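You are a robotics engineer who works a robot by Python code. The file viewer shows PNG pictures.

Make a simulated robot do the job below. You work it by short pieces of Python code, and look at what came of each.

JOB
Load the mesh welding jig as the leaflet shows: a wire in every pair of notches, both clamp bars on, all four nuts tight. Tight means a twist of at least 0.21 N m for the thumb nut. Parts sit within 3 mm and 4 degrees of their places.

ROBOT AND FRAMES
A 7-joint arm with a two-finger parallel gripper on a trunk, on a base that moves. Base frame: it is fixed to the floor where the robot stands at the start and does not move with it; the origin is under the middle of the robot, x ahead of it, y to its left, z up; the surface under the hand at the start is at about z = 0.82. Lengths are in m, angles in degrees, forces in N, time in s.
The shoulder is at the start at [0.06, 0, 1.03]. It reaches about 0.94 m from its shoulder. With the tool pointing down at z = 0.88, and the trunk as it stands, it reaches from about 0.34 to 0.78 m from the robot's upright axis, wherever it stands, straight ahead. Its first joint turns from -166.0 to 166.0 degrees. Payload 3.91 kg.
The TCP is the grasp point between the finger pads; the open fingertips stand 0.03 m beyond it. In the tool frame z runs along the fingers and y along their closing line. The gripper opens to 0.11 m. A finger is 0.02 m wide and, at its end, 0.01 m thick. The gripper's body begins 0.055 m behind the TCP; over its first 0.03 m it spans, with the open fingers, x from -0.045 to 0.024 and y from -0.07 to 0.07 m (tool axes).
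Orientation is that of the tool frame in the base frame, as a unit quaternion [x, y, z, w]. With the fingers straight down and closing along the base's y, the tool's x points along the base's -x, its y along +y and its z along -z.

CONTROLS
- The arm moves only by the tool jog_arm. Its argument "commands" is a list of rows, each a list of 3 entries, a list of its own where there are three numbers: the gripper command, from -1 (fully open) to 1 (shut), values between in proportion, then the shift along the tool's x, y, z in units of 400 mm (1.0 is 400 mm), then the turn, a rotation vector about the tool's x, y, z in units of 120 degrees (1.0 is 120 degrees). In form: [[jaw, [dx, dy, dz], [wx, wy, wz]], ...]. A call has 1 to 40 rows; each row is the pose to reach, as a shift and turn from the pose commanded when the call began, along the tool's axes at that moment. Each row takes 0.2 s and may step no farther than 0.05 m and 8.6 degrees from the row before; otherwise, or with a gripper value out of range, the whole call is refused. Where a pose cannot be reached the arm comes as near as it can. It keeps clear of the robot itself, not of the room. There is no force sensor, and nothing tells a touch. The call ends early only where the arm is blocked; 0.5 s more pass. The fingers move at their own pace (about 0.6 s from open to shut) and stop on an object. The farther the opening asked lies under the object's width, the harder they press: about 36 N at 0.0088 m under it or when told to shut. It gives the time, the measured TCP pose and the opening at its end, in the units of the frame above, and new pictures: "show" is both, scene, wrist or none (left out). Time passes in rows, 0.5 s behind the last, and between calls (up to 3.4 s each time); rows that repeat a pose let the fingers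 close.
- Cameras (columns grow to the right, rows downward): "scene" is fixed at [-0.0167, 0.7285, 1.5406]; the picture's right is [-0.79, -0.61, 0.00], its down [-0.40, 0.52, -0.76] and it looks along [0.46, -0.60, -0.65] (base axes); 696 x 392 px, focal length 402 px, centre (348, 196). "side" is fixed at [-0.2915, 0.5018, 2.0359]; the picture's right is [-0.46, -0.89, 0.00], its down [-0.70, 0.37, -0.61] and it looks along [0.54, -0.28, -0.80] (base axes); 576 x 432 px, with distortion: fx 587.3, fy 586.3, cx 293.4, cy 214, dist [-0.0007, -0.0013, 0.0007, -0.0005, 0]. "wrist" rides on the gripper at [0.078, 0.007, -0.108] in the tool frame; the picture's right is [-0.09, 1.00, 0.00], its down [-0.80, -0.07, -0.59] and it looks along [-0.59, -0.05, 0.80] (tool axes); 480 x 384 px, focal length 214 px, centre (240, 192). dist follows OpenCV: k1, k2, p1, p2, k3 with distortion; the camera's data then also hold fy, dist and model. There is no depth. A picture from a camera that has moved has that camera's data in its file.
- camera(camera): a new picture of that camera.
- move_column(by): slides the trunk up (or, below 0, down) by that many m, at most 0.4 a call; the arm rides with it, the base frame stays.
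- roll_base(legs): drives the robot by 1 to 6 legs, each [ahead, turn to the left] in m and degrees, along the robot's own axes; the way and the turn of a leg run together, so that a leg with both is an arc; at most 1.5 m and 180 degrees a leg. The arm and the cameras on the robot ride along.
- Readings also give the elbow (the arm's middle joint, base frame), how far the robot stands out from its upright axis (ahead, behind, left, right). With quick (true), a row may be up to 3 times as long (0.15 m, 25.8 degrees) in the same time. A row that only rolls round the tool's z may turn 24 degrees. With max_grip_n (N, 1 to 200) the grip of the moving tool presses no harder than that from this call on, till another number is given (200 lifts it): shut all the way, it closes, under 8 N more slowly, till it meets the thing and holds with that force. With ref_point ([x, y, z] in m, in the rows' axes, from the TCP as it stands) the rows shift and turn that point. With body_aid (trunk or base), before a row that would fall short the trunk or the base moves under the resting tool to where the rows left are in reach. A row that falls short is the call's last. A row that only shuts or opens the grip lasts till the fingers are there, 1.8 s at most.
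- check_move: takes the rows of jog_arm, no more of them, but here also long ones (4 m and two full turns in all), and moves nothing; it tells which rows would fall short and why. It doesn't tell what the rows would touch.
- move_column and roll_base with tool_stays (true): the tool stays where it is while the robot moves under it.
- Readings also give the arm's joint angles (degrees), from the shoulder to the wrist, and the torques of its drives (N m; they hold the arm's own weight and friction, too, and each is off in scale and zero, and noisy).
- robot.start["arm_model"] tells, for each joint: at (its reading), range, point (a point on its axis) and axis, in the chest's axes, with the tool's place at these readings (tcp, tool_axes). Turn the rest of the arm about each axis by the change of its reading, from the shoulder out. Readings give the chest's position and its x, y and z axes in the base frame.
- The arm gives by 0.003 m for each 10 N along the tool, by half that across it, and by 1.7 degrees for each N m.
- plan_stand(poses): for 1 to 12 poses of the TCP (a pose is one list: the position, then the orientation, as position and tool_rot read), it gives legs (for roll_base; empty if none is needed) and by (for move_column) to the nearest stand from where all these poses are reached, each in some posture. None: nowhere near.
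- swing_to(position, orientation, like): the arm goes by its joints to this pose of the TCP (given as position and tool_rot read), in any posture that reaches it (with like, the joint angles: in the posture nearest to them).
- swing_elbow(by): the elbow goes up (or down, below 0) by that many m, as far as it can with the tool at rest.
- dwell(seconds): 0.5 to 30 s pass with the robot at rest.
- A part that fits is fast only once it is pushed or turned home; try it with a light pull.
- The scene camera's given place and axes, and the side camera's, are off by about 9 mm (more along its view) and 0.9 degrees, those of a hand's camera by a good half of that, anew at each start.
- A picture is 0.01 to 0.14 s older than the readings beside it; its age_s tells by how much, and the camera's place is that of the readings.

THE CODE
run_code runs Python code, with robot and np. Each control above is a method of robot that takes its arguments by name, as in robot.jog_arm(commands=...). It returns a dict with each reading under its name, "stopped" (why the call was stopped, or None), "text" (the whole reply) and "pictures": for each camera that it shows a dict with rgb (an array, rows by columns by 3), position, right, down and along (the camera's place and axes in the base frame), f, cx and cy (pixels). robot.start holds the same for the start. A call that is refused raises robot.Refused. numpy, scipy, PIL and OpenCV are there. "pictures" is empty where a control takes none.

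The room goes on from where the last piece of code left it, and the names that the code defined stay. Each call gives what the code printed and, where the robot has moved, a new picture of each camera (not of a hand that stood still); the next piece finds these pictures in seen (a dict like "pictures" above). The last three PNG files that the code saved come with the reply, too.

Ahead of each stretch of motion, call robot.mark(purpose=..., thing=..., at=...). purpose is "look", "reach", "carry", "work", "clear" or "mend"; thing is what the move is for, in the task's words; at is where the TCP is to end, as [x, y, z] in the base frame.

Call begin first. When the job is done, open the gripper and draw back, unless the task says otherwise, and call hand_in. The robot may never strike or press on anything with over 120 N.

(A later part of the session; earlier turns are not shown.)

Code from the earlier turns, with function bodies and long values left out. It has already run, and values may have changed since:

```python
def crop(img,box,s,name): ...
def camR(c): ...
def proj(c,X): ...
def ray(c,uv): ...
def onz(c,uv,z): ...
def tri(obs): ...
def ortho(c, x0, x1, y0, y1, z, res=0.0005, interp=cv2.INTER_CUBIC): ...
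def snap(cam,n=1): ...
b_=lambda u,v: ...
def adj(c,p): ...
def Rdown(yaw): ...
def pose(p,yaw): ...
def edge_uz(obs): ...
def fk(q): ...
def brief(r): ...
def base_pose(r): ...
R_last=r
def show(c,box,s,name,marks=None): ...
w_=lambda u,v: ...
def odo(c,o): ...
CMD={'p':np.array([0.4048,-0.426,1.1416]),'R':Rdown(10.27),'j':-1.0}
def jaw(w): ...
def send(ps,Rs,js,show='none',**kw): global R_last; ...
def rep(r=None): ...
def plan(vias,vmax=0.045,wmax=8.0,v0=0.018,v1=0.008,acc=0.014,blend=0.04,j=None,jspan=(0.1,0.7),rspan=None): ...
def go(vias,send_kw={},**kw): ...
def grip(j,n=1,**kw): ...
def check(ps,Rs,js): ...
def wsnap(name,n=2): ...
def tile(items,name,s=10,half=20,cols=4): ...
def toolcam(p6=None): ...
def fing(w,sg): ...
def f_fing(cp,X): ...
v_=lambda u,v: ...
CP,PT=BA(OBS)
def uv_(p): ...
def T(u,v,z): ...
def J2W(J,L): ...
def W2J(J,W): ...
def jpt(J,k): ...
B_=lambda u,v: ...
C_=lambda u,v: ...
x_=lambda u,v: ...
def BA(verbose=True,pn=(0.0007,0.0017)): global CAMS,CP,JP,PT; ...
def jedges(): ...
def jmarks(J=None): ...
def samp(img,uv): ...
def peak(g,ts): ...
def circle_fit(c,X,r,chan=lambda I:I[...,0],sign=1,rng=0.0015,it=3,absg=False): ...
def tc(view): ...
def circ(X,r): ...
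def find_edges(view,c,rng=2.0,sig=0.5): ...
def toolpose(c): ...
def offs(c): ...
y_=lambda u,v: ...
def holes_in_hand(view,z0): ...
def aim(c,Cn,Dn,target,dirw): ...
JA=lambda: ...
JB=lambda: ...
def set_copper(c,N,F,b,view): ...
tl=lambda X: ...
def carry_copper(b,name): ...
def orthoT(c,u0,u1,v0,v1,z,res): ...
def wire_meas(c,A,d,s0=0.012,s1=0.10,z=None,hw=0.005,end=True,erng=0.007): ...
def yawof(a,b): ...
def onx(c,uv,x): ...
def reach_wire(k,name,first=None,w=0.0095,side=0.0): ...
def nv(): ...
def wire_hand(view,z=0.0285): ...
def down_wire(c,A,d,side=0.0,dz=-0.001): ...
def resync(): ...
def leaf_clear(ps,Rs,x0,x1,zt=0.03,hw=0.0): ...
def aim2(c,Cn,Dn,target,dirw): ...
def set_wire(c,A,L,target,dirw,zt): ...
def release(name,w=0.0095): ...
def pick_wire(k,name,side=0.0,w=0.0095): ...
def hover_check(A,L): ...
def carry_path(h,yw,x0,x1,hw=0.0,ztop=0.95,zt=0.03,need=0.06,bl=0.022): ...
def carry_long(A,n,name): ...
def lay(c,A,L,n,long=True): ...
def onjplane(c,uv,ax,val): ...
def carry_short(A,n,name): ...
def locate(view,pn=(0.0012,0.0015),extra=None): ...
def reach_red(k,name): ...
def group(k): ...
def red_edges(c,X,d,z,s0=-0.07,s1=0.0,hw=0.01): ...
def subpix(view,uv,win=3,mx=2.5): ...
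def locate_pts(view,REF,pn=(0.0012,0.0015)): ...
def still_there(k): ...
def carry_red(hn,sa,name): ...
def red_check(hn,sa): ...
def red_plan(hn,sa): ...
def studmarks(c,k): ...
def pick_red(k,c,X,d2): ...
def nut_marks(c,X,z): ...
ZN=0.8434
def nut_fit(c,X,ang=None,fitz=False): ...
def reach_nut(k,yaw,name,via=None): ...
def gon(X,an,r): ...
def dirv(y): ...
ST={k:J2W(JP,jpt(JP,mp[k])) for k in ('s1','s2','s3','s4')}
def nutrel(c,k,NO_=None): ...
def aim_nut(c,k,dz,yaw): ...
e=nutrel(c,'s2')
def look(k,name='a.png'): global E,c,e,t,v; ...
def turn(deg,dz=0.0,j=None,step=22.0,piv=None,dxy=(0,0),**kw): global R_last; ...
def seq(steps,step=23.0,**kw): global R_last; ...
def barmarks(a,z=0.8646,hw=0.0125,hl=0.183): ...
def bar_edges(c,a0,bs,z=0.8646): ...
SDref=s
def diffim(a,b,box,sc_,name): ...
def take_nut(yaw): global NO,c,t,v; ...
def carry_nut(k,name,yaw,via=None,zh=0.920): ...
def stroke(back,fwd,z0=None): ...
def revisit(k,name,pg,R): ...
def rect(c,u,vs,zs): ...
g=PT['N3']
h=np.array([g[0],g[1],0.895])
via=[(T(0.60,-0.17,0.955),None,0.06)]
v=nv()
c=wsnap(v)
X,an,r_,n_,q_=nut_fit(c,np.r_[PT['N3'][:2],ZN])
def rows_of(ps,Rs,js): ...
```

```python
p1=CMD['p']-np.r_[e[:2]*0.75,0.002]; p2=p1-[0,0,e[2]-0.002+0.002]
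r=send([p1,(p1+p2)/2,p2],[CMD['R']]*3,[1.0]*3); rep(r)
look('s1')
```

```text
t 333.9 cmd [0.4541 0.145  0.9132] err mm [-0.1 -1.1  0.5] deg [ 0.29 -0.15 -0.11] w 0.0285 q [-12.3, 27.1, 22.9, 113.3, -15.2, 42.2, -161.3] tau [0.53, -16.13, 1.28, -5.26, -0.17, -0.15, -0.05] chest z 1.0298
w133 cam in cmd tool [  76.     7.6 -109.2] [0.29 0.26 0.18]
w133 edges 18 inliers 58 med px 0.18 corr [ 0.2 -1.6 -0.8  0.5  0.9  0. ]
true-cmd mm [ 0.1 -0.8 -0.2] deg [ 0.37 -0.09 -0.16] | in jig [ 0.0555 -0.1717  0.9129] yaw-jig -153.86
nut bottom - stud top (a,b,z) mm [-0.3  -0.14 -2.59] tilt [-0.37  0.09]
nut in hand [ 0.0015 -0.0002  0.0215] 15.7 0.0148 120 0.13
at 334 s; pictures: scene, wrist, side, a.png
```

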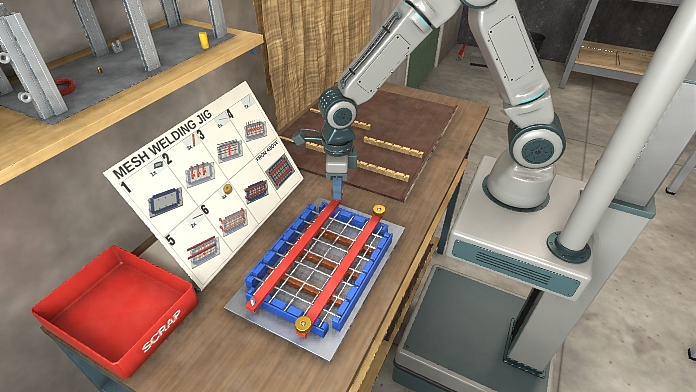

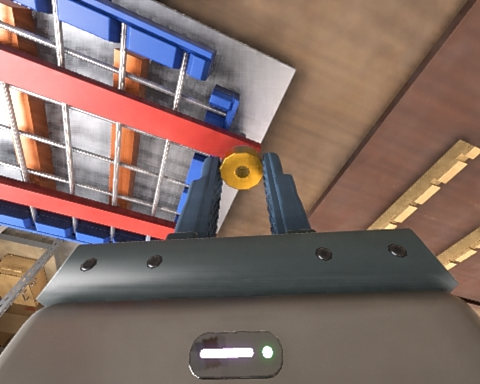

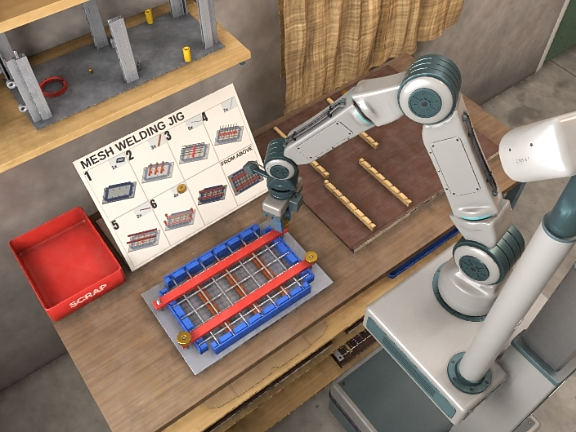

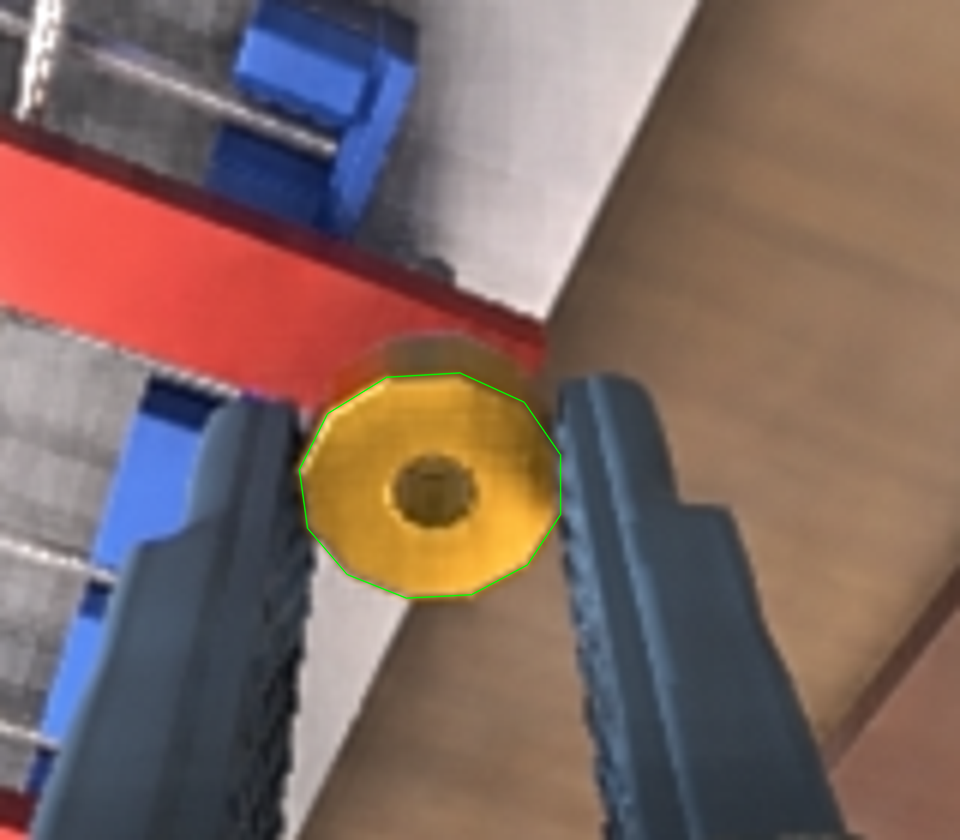

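```python
p1=CMD['p']-np.r_[e[:2]*0.5,0.003]; p2=p1-[0,0,0.0025]; p3=p2-[0,0,0.0013]
r=send([p1,p2,p3],[CMD['R']]*3,[1.0]*3); rep(r)
look('s1','b.png'); e0=e.copy()
if not -0.0095<e[2]<-0.0062: raise RuntimeError('height')
robot.mark(purpose='work',thing='thumb nut 3',at=[ST['s1'][0],ST['s1'][1],0.902])
turn(360,0.0010,step=23)
look('s1'); print([l for l in R_last['text'].split('\n') if 'allow' in l or 'elbow' in l], 'sank',(e0-e)[2]*1000)
```

```text
t 334.7 cmd [0.4542 0.1451 0.9064] err mm [ 0.8 -0.8  0.9] deg [ 0.29 -0.15 -0.11] w 0.0287 q [-12.6, 27.8, 22.6, 113.5, -15.7, 41.4, -160.8] tau [0.21, -15.8, 1.27, -5.58, -0.12, 0.03, -0.07] chest z 1.0298
w134 cam in cmd tool [  76.1    8.2 -109.7] [0.14 0.32 0.15]
w134 edges 18 inliers 53 med px 0.16 corr [-0.8 -1.2 -1.7  0.7  1.1  0.2]
true-cmd mm [ 0.4 -0.4  1.2] deg [ 0.27 -0.24 -0.13] | in jig [ 0.0561 -0.1713  0.9075] yaw-jig -153.84
nut bottom - stud top (a,b,z) mm [ 0.35  0.16 -7.99] tilt [-0.27  0.24]
nut in hand [ 0.0017 -0.0002  0.0215] 14.6 0.01476 117 0.14
t 338.3 cmd [0.4542 0.1451 0.9054] err mm [ 0.6 -0.7  0.7] deg [ 0.14 -0.07 -0.62] w 0.0284 q [-78.2, 44.5, -63.8, 113.4, 50.0, 55.2, 143.7] tau [-0.65, -14.84, -5.36, -5.19, 0.56, -0.02, -0.1] chest z 1.03
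w135 cam in cmd tool [  75.5    9.2 -108.9] [0.11 0.34 0.64]
w135 edges 19 inliers 53 med px 0.13 corr [-1.8 -1.1 -2.6  0.1  4.6 -2. ]
true-cmd mm [ 0.4 -0.4  1.2] deg [ 0.17 -0.29 -0.39] | in jig [ 0.0561 -0.1713  0.9065] yaw-jig -154.1
nut bottom - stud top (a,b,z) mm [ 0.33  0.06 -8.98] tilt [-0.17  0.29]
nut in hand [ 0.0016 -0.0002  0.0215] 15.4 0.01481 118 0.1
['elbow: [0.1481, 0.1195, 1.2891]', "joints allow a turn about the tool's z of: [40.0, -360.0]"] sank 0.9837785324479098
at 338 s; pictures: scene, wrist, side, b.png, a.png
```

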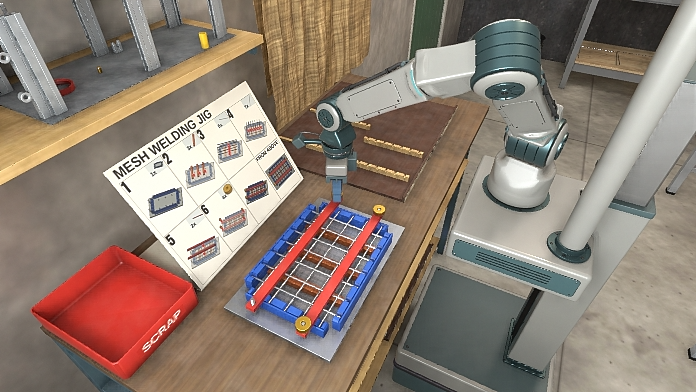

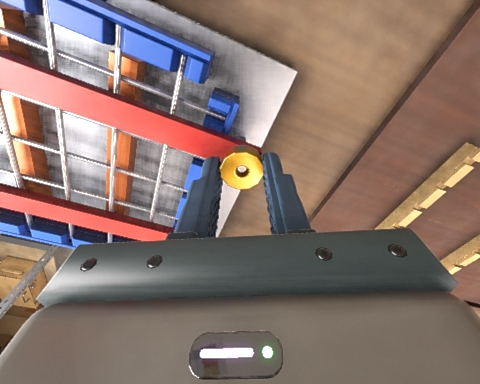

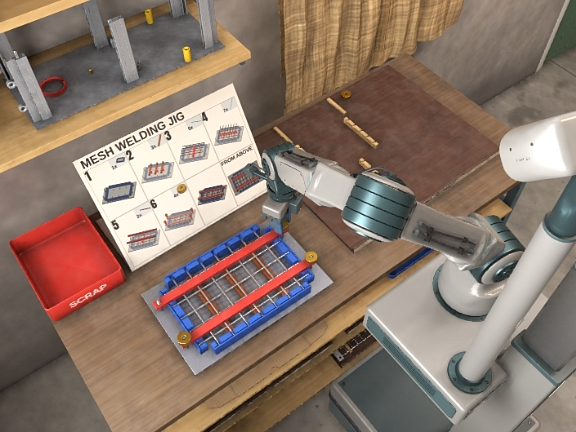

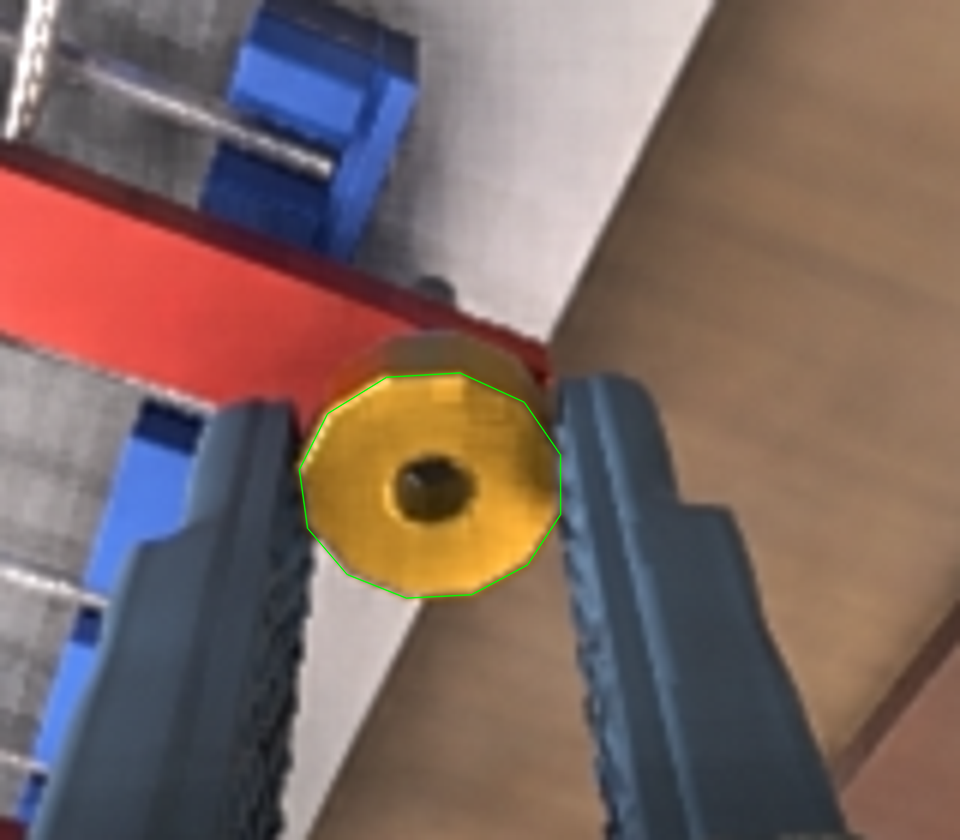

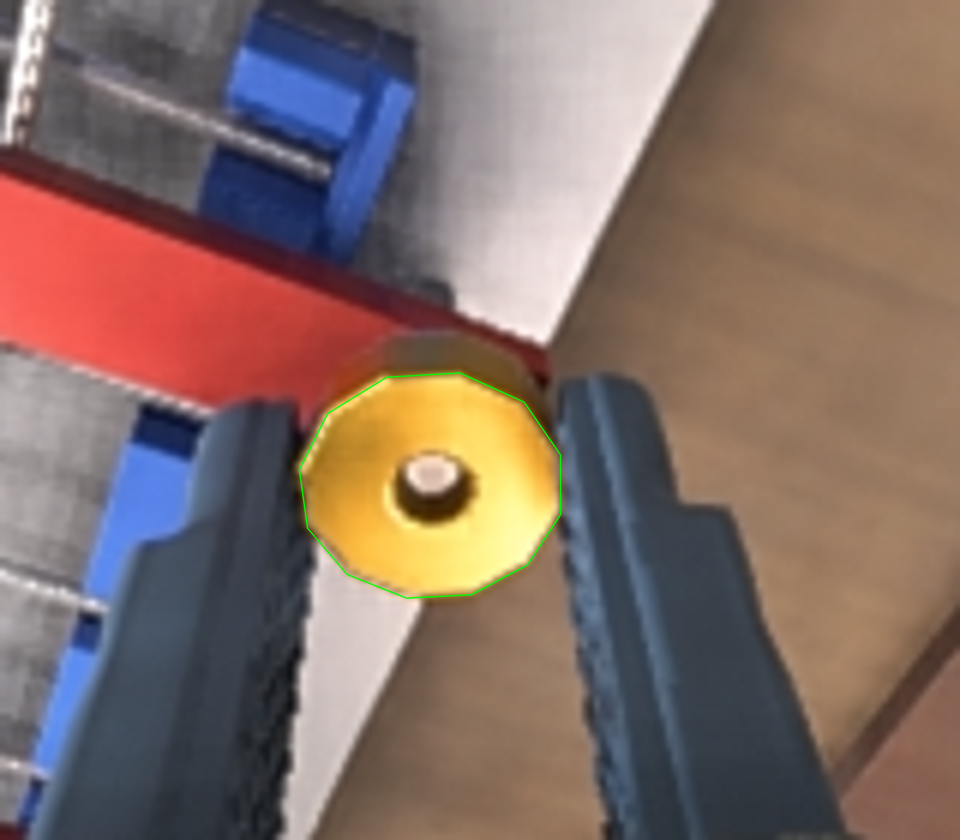

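```python
AX=ST['s1'][:2]-np.array([0.0004,-0.0004]); NO=np.array([0,0,0.0215])
stroke(360,360,0.9055); look('s1')
stroke(360,360); look('s1')
stroke(360,315); look('s1')
sd=adj(snap('side',3),CP['side']); diffim(SDref,sd,(135,210,335,380),2.6,'b.png')
```

```text
t 346.6 cmd [0.4551 0.1457 0.9042] err mm [1.5 0.3 0.1] deg [ 0.11  0.04 -0.36] w 0.0284 q [-77.9, 44.9, -63.6, 113.1, 50.2, 55.5, 143.3] tau [-0.86, -15.87, -5.68, -5.22, 0.56, 0.16, -0.06] chest z 1.0303
w136 cam in cmd tool [  77.4    6.8 -107.4] [0.17 0.22 0.49]
w136 edges 18 inliers 54 med px 0.14 corr [ 0.8  0.2 -2.7 -0.1  3.8 -3.4]
true-cmd mm [ 0.8 -0.2  0.6] deg [ 0.21 -0.11 -0.2 ] | in jig [ 0.0575 -0.1707  0.9048] yaw-jig -153.91
nut bottom - stud top (a,b,z) mm [  0.55   0.21 -10.18] tilt [-0.21  0.11]
nut in hand [-0.0002 -0.0002  0.0215] 15.0 0.01486 120 0.14
t 354.7 cmd [0.4551 0.1457 0.903 ] err mm [1.2 0.6 0.4] deg [ 0.11  0.04 -0.62] w 0.0284 q [-77.9, 45.0, -63.6, 113.1, 50.4, 55.5, 143.4] tau [-0.87, -15.99, -5.22, -5.32, 0.74, 0.12, -0.11] chest z 1.029
w137 cam in cmd tool [  77.3    9.7 -108.5] [0.26 0.26 0.56]
w137 edges 16 inliers 48 med px 0.21 corr [-1.4 -1.1 -0.7 -0.3  0.9 -3.5]
true-cmd mm [ 0.9 -0.2 -0.7] deg [ 0.42 -0.   -0.37] | in jig [ 0.0575 -0.1707  0.9023] yaw-jig -154.08
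nut bottom - stud top (a,b,z) mm [  0.56   0.35 -12.68] tilt [-0.42  0.  ]
nut in hand [-0.0006 -0.0001  0.0215] 14.9 0.0149 120 0.16
t 362.5 cmd [0.4551 0.1457 0.9019] err mm [0.8 0.4 2. ] deg [ 0.09  0.07 -0.08] w 0.0284 q [-72.3, 38.9, -54.2, 113.1, 41.7, 50.0, 104.8] tau [0.54, -14.28, -4.29, -5.01, 0.1, -0.1, -0.05] chest z 1.0298
w138 cam in cmd tool [  74.7    8.3 -109.4] [0.2  0.07 0.2 ]
w138 edges 15 inliers 43 med px 0.06 corr [-0.9 -2.3 -2.8  0.2 -0.   0.3]
true-cmd mm [ 0.5 -0.3  1.4] deg [ 0.11  0.17 -0.21] | in jig [ 0.0571 -0.1707  0.9033] yaw-jig -108.92
nut bottom - stud top (a,b,z) mm [  0.     0.17 -11.71] tilt [-0.11 -0.17]
nut in hand [0.0006 0.     0.0215] 14.5 0.01463 108 0.12
at 363 s; pictures: scene, wrist, side, a.png, b.png
```

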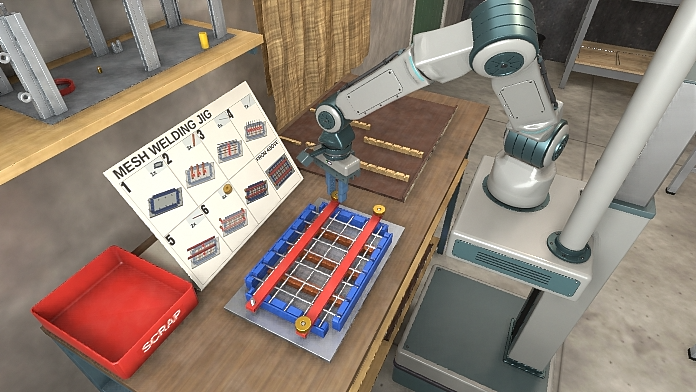

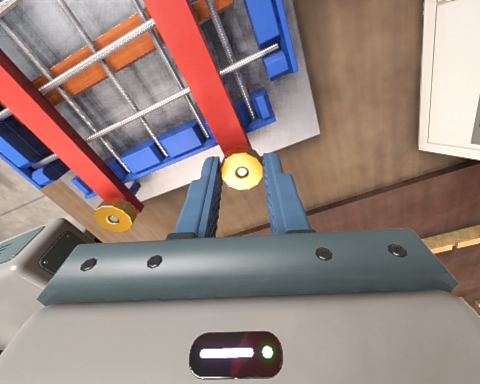

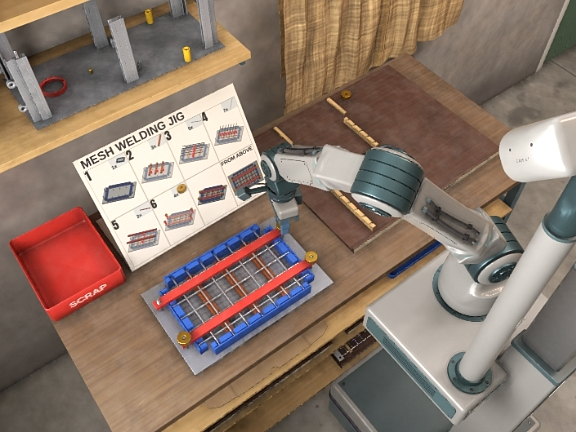

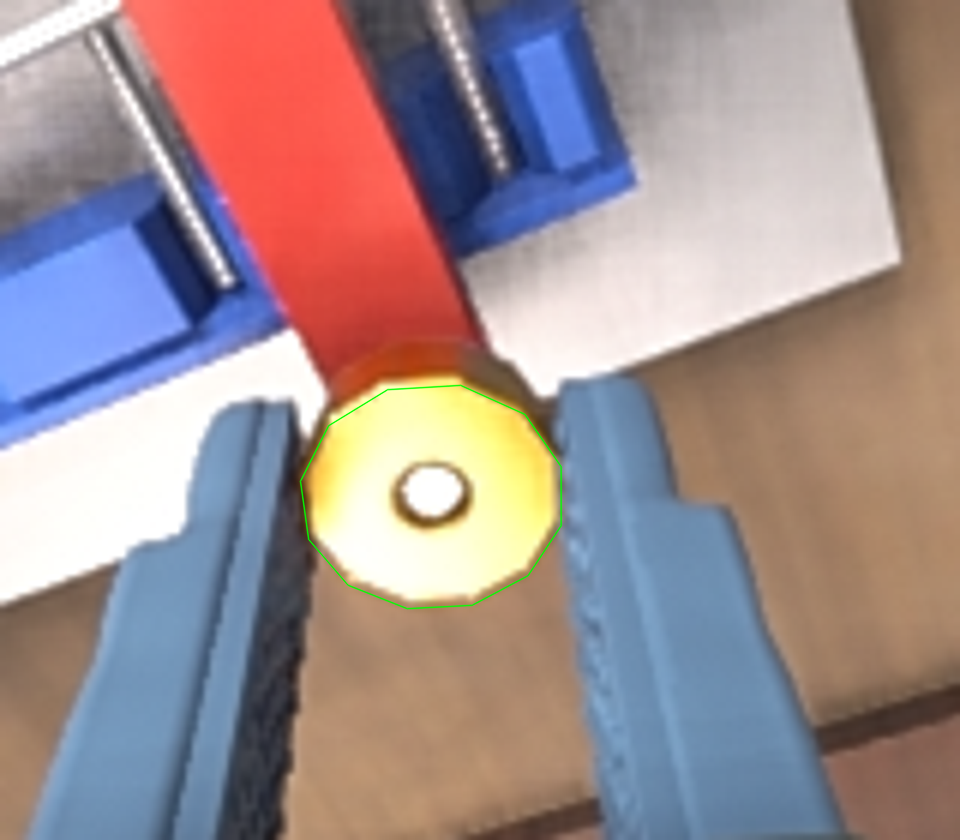

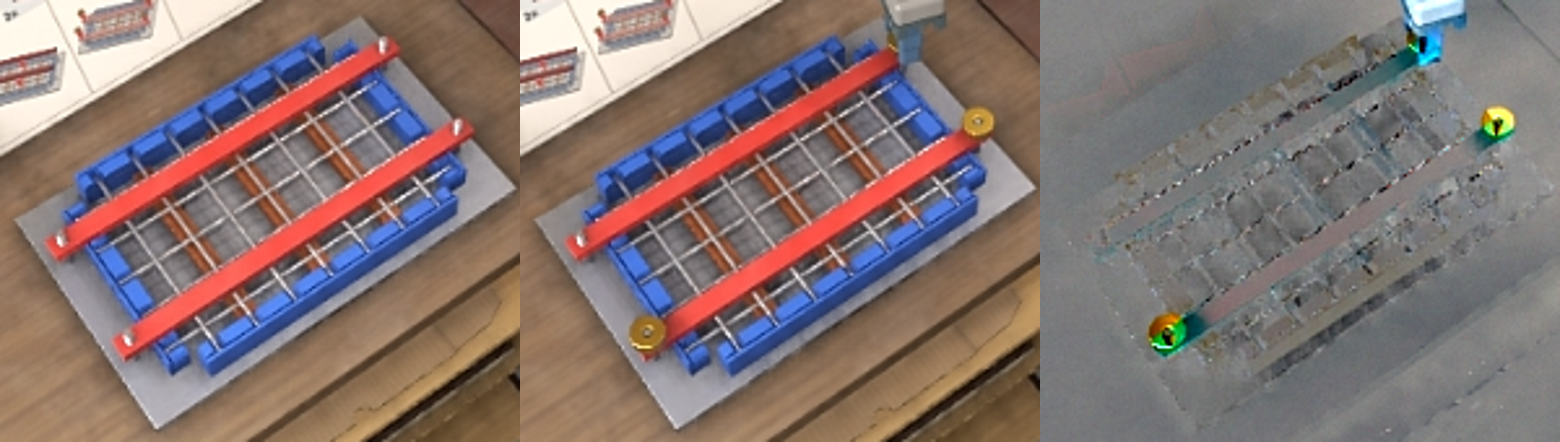

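```python
Z_S1=CMD['p'].copy(); R_S1=CMD['R']; AX_S1=AX.copy()
g=PT['N4']; h=np.array([g[0],g[1],0.895]); via=[(T(0.63,-0.24,0.95),Rdown(-5),0.08)]
def reach_nut(k,yaw,name,via=None,dry=False,hz=0.04):
    g=PT[k]; h=np.array([g[0],g[1],0.895])
    pl=plan([(np.r_[CMD['p'][:2],0.95],CMD['R'],0.03)]+(via or [])+[(h+[0,0,hz],Rdown(yaw),0.035),(h,None)],j=jaw(0.041),jspan=(0.3,1))
    ck=check(*pl); print(len(pl[0]),ck)
    if dry or 'every row' not in ck: return False
    robot.mark(purpose='reach',thing=name,at=[g[0],g[1],0.865]); rep(send(*pl)); return True
reach_nut('N4',10,'thumb nut 4',via,dry=True)
print(check(*plan([(np.r_[CMD['p'][:2],0.95],CMD['R'],0.03)]+via+[(h+[0,0,0.04],Rdown(10),0.035),(h+[0.003,0,-0.031],Rdown(20))])))
```

```text
20 every row is in reach
every row is in reach
at 363 s; pictures: scene, wrist, side
```

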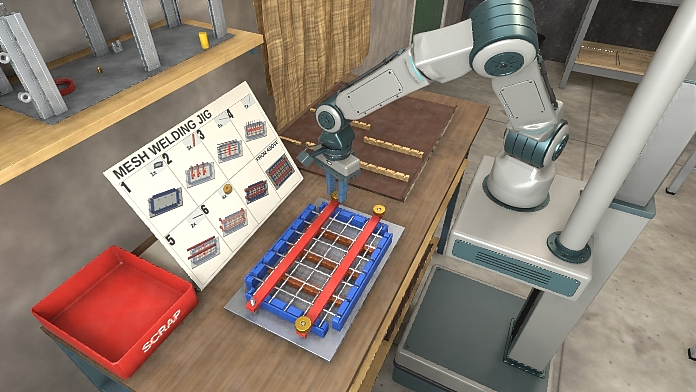

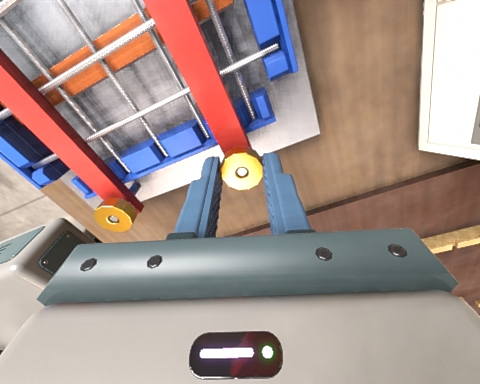

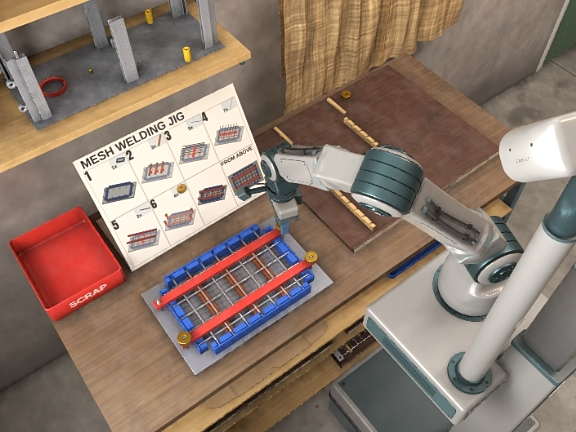

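```python
release('thumb nut 3',0.041)
reach_nut('N4',10,'thumb nut 4',via)
v=nv(); c=wsnap(v)
X,an,r_,n_,q_=nut_fit(c,np.r_[PT['N4'][:2],ZN]); print(X,an,r_,n_,q_,toolpose(c)[0])
show(c,(120,20,400,240),3.5,'a.png',{'g':gon(X,an,0.015)})
```

```text
t 363.1 cmd [0.4551 0.1457 0.9019] err mm [-0.1 -0.2  0.3] deg [ 0.01  0.16 -0.08] w 0.0405 q [-72.3, 39.0, -54.1, 113.1, 41.8, 49.9, 104.8] tau [1.24, -15.84, -4.81, -4.56, -0.15, -0.17, -0.15] chest z 1.0297
20 every row is in reach
t 367.6 cmd [ 0.8256 -0.2518  0.895 ] err mm [-0.5  0.5  2. ] deg [-0.09 -0.24 -0.24] w 0.0405 q [11.4, 70.8, -25.4, 30.9, 24.3, 80.7, -23.9] tau [0.27, -27.29, -2.46, -6.44, -0.14, -0.12, -0.13] chest z 1.0297
w139 cam in cmd tool [  79.6    7.5 -110.4] [ 0.17 -0.19  0.13]
[ 0.8276 -0.2538  0.8434] 12.757201177379539 0.015196219985976648 120 0.07975086105444731 [ 0.825  -0.2516  0.8969]
at 368 s; pictures: scene, wrist, side, a.png
```

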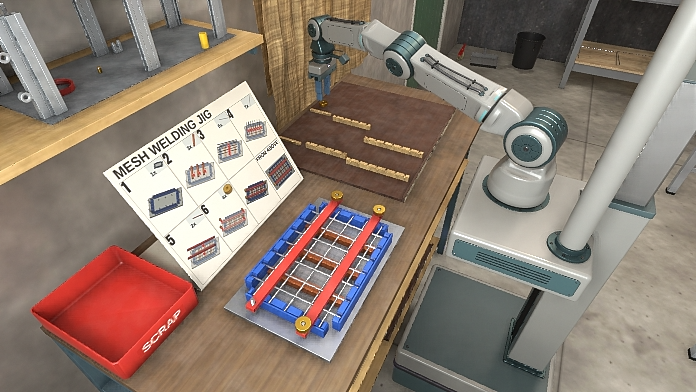

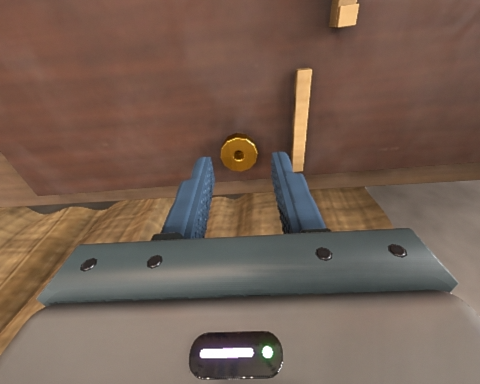

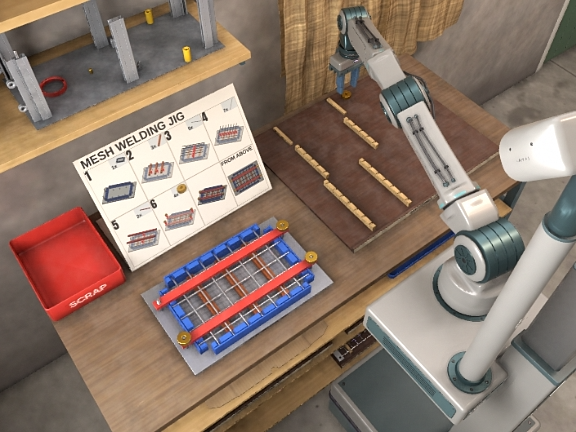

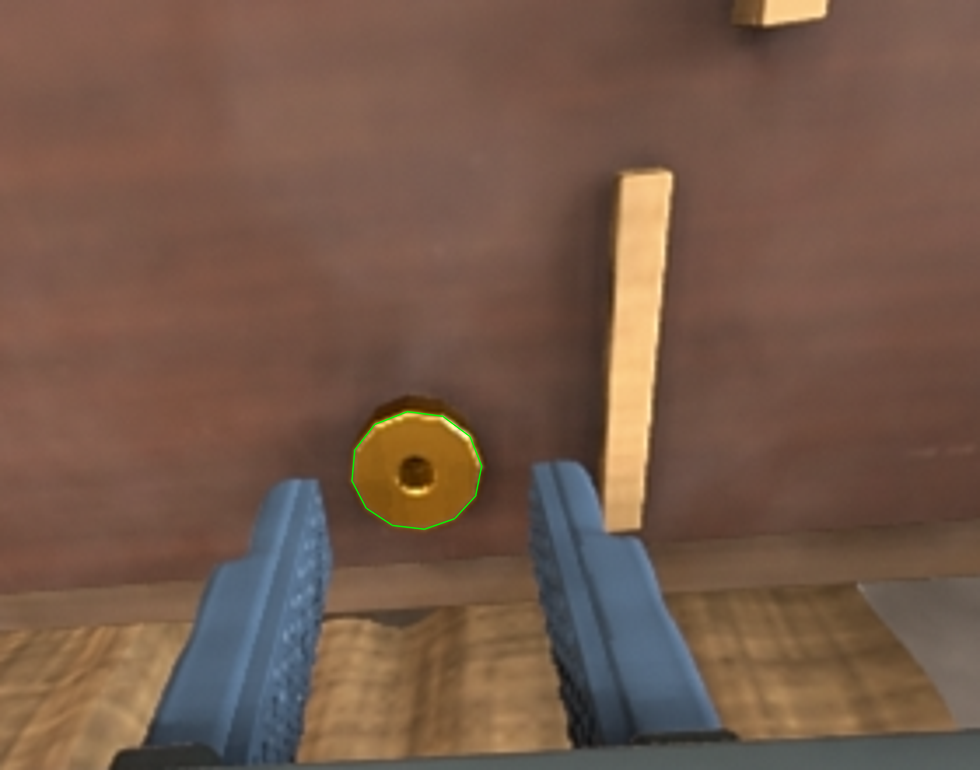

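```python
X=X-0.001*dirv(0)
take_nut(-2.2)
```

```text
shift mm [  1.7  -2.2 -32. ] turn [  0.16   0.2  -12.07]
t 368.7 cmd [ 0.8272 -0.254   0.8645] err mm [-0.  -0.2  0.3] deg [0.17 0.04 0.01] w 0.0405 q [11.7, 73.9, -26.1, 29.9, 25.8, 79.3, -12.4] tau [1.14, -27.84, -2.0, -6.18, -0.06, -0.18, -0.15] chest z 1.0296
w140 cam in cmd tool [  79.1    5.1 -108.5] [0.04 0.12 0.06]
before [-0.0011  0.0003  0.0215] 14.287939492113916 0.015220603550319843 120 0.07190142572206619
t 369.8 cmd [ 0.8272 -0.254   0.8645] err mm [-0.2  0.8  1.6] deg [ 0.17 -0.07  0.01] w 0.0284 q [11.7, 73.7, -26.1, 30.3, 25.7, 79.2, -12.5] tau [0.74, -27.42, -2.2, -6.11, -0.12, -0.01, -0.15] chest z 1.0297
w141 cam in cmd tool [  78.9    5.  -109.2] [-0.07  0.05  0.1 ]
held [-0.0004  0.0001  0.0215] 14.271405753638799 0.015075401219512945 118 0.10855644717354569
at 370 s; pictures: scene, wrist, side, a.png
```

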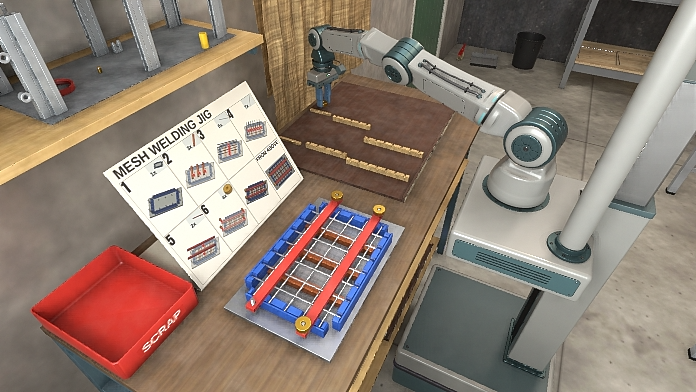

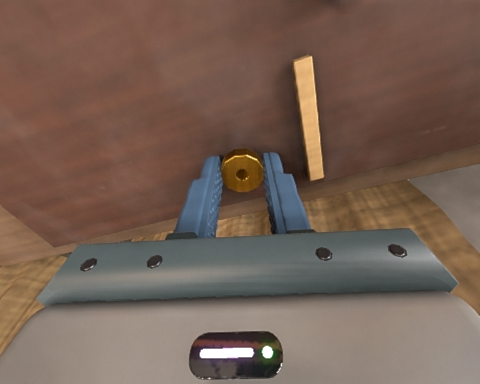

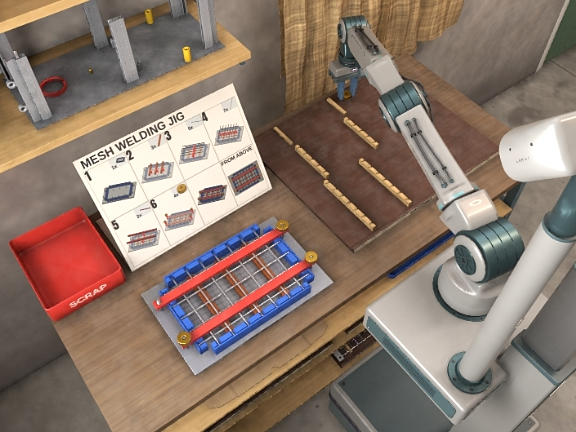

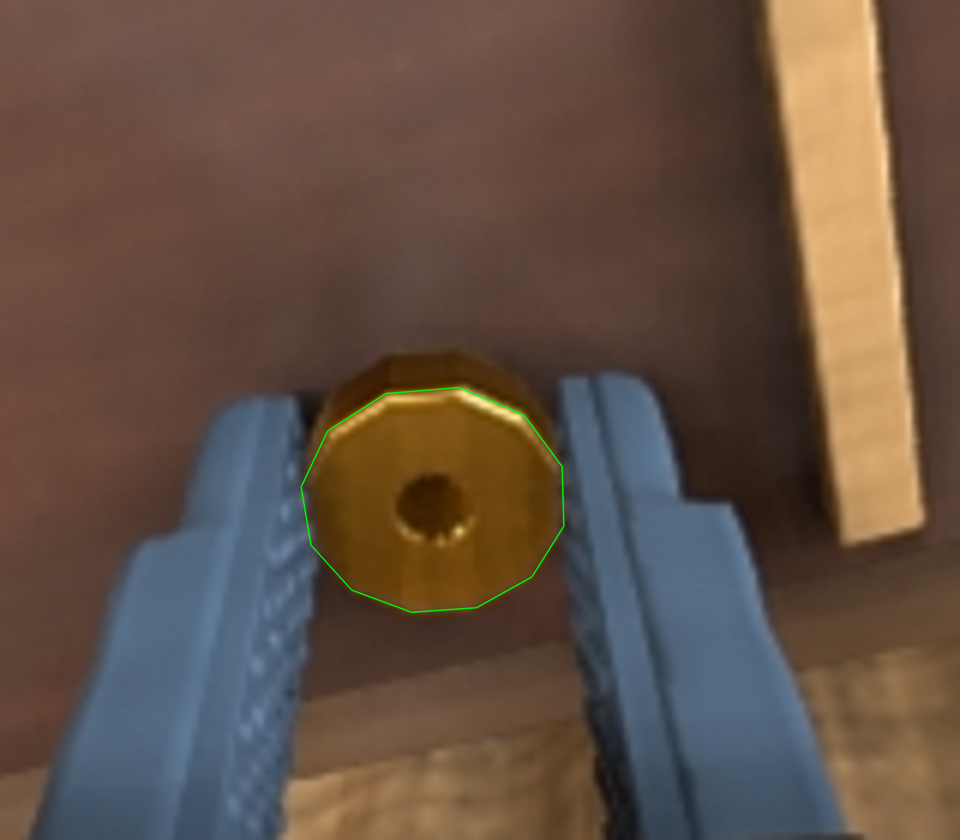

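```python
NO=np.array([-0.0007,0,0.022])
carry_nut('s3','thumb nut 4',242,via=[(T(0.66,-0.30,0.957),Rdown(25),0.05),(T(0.51,-0.03,0.96),Rdown(115),0.1)])
```

```text
35 every row is in reach
t 377.3 cmd [0.3982 0.482  0.92  ] err mm [ 0.6 -0.5  1.5] deg [ 0.35  0.08 -0.15] w 0.0289 q [-46.4, 63.3, 26.1, 43.0, -23.7, 77.1, -167.3] tau [1.19, -26.99, 2.19, -6.65, -0.1, -0.13, -0.08] chest z 1.0293
w142 cam in cmd tool [  75.7    8.3 -110.8] [0.19 0.28 0.19]
w142 edges 11 inliers 25 med px 0.11 corr [-0.7 -1.9 -1.1  0.  -0.   0. ]
true-cmd mm [ 0.4 -0.4  1.4] deg [ 0.34  0.04 -0.19] | in jig [0.0577 0.1701 0.9214] yaw-jig -127.9
nut bottom - stud top (a,b,z) mm [ 0.26 -0.98  5.87] tilt [-0.34 -0.03]
nut in hand [-0.0004 -0.0001  0.0215] 14.9 0.01456 118 0.11
["joints allow a turn about the tool's z of: [360.0, -10.0]"]
at 377 s; pictures: scene, wrist, side, a.png, b.png
```

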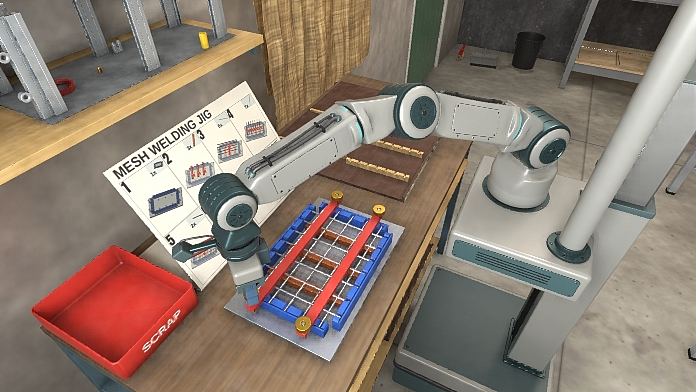

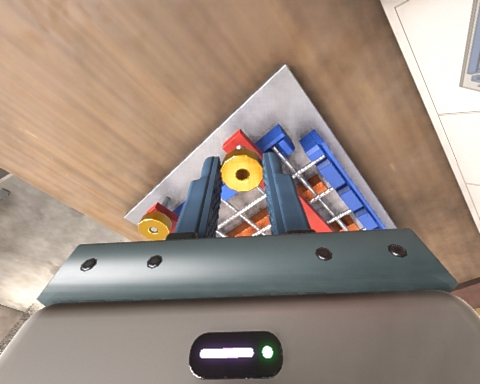

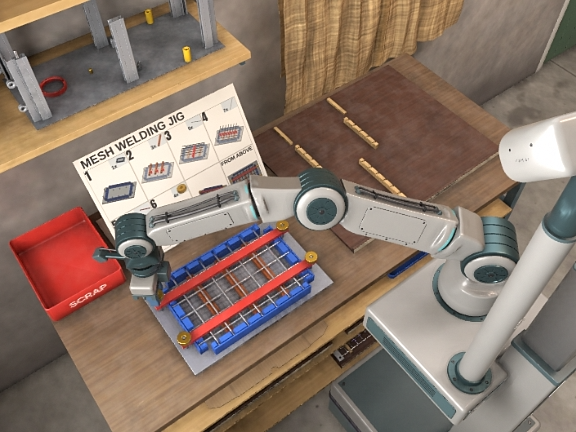

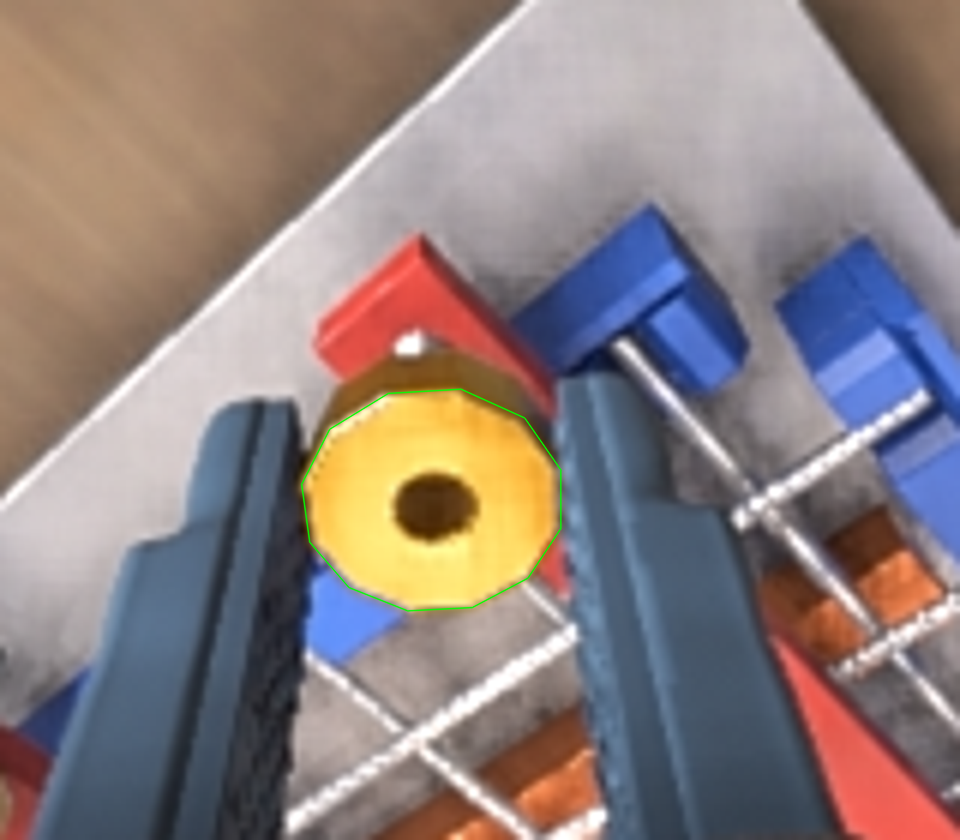

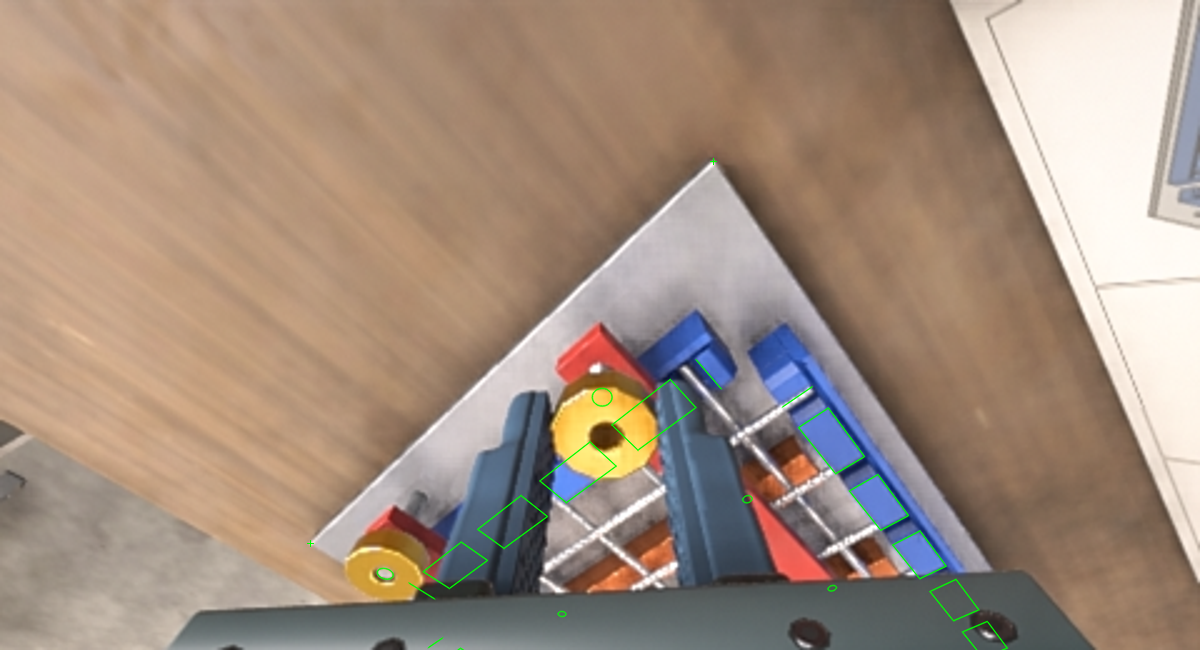

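```python
p1=CMD['p']-np.r_[e[:2]*0.7,0.002]; p2=p1-[0,0,e[2]-0.002+0.0012]
r=send([p1,(p1+p2)/2,p2],[CMD['R']]*3,[1.0]*3); rep(r)
look('s3')
```

```text
t 378.3 cmd [0.3979 0.4826 0.9129] err mm [1.7 0.7 1.5] deg [ 0.35  0.08 -0.15] w 0.0289 q [-46.4, 63.9, 26.0, 43.2, -23.8, 76.4, -167.2] tau [1.42, -26.2, 2.01, -6.78, -0.18, 0.04, -0.09] chest z 1.0293
w143 cam in cmd tool [  76.9    7.1 -108.7] [0.29 0.33 0.15]
w143 edges 11 inliers 24 med px 0.15 corr [ 1.  -0.  -1.5 -0.1  0.3  0. ]
true-cmd mm [ 0.6 -0.7  0.7] deg [ 0.41  0.09 -0.14] | in jig [0.0577 0.1705 0.9136] yaw-jig -127.85
nut bottom - stud top (a,b,z) mm [ 0.2  -0.53 -1.92] tilt [-0.41 -0.09]
nut in hand [-0.0004 -0.0001  0.0215] 14.7 0.01457 118 0.1
at 378 s; pictures: scene, wrist, side, a.png
```

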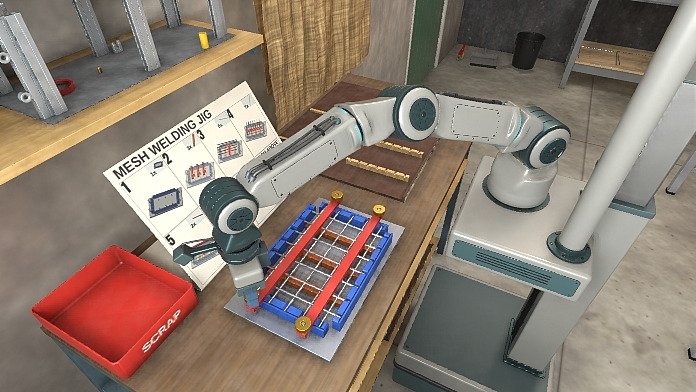

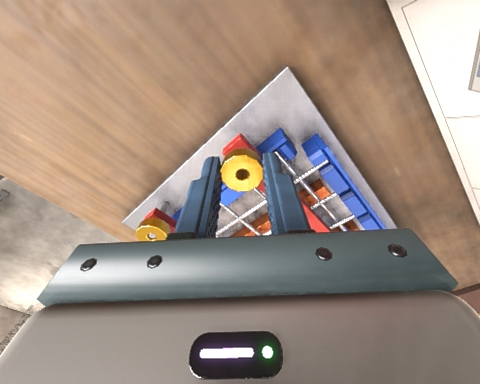

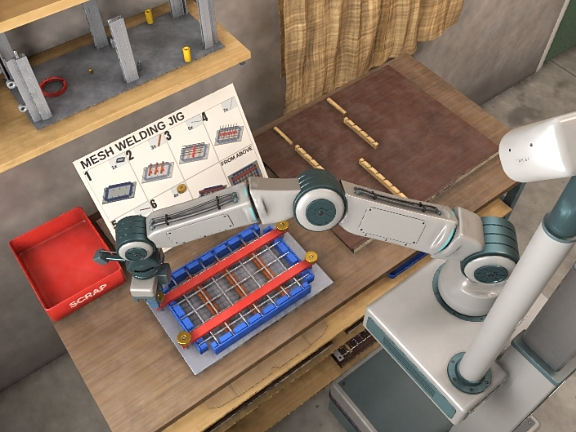

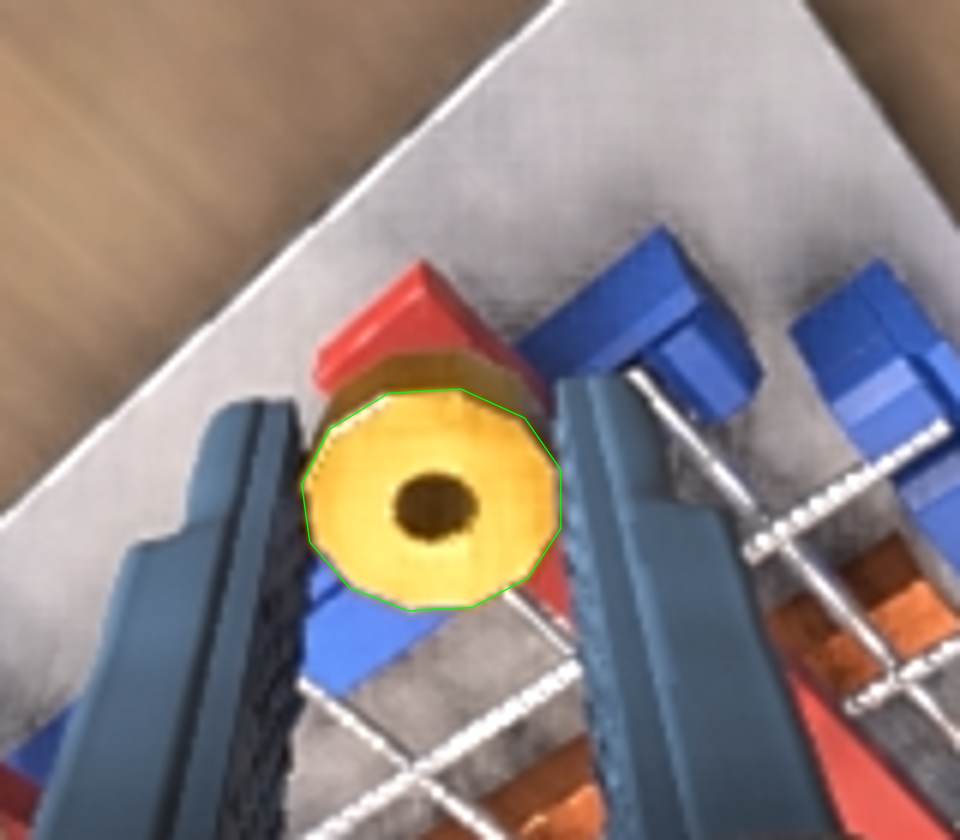

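```python
p1=CMD['p']-np.r_[e[:2]*0.7,0.003]; p2=p1-[0,0,0.0027]; p3=p2-[0,0,0.0014]
r=send([p1,p2,p3],[CMD['R']]*3,[1.0]*3); rep(r)
look('s3','b.png'); e0=e.copy()
if not -0.0095<e[2]<-0.0062: raise RuntimeError('height')
robot.mark(purpose='work',thing='thumb nut 4',at=[ST['s3'][0],ST['s3'][1],0.902])
turn(345,0.0010,step=23)
look('s3'); print([l for l in R_last['text'].split('\n') if 'allow' in l or 'elbow' in l], 'sank',(e0-e)[2]*1000)
```

```text
t 378.9 cmd [0.3977 0.4829 0.9058] err mm [1.2 0.7 1.8] deg [ 0.2   0.12 -0.15] w 0.0284 q [-46.5, 64.4, 25.9, 43.2, -23.9, 76.0, -167.1] tau [1.72, -25.94, 1.7, -6.89, -0.32, -0.18, -0.15] chest z 1.0293
w144 cam in cmd tool [  77.9    7.4 -110.7] [0.17 0.19 0.17]
w144 edges 9 inliers 25 med px 0.13 corr [ 0.2 -0.8  0.2  0.   0.2 -0.6]
true-cmd mm [ 0.5 -0.2  1. ] deg [ 0.26  0.07 -0.13] | in jig [0.0575 0.1715 0.9068] yaw-jig -127.84
nut bottom - stud top (a,b,z) mm [-0.01  0.3  -8.69] tilt [-0.26 -0.07]
nut in hand [-0.0005  0.      0.0215] 15.0 0.01452 120 0.11
t 382.4 cmd [0.3975 0.483  0.9048] err mm [0.3 0.8 1.3] deg [ 0.07 -0.09 -0.32] w 0.0284 q [-65.8, 65.2, -30.3, 43.1, 28.2, 76.6, 158.6] tau [2.13, -26.35, -4.29, -6.33, -0.56, -0.62, -0.13] chest z 1.0291
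w145 cam in cmd tool [  77.3    7.8 -110.8] [0.1  0.22 0.38]
w145 edges 8 inliers 19 med px 0.08 corr [-0.  -1.  -0.3  0.1  0.1 -7.3]
true-cmd mm [ 0.6 -0.   1.3] deg [ 0.31  0.28 -0.04] | in jig [0.0574 0.1717 0.9062] yaw-jig -112.75
nut bottom - stud top (a,b,z) mm [-0.02  0.49 -9.35] tilt [-0.31 -0.27]
nut in hand [-0.0005  0.      0.0215] 14.6 0.01464 109 0.19
['elbow: [0.215, 0.1883, 1.1613]', "joints allow a turn about the tool's z of: [20.0, -350.0]"] sank 0.6574087312763988
at 382 s; pictures: scene, wrist, side, b.png, a.png
```

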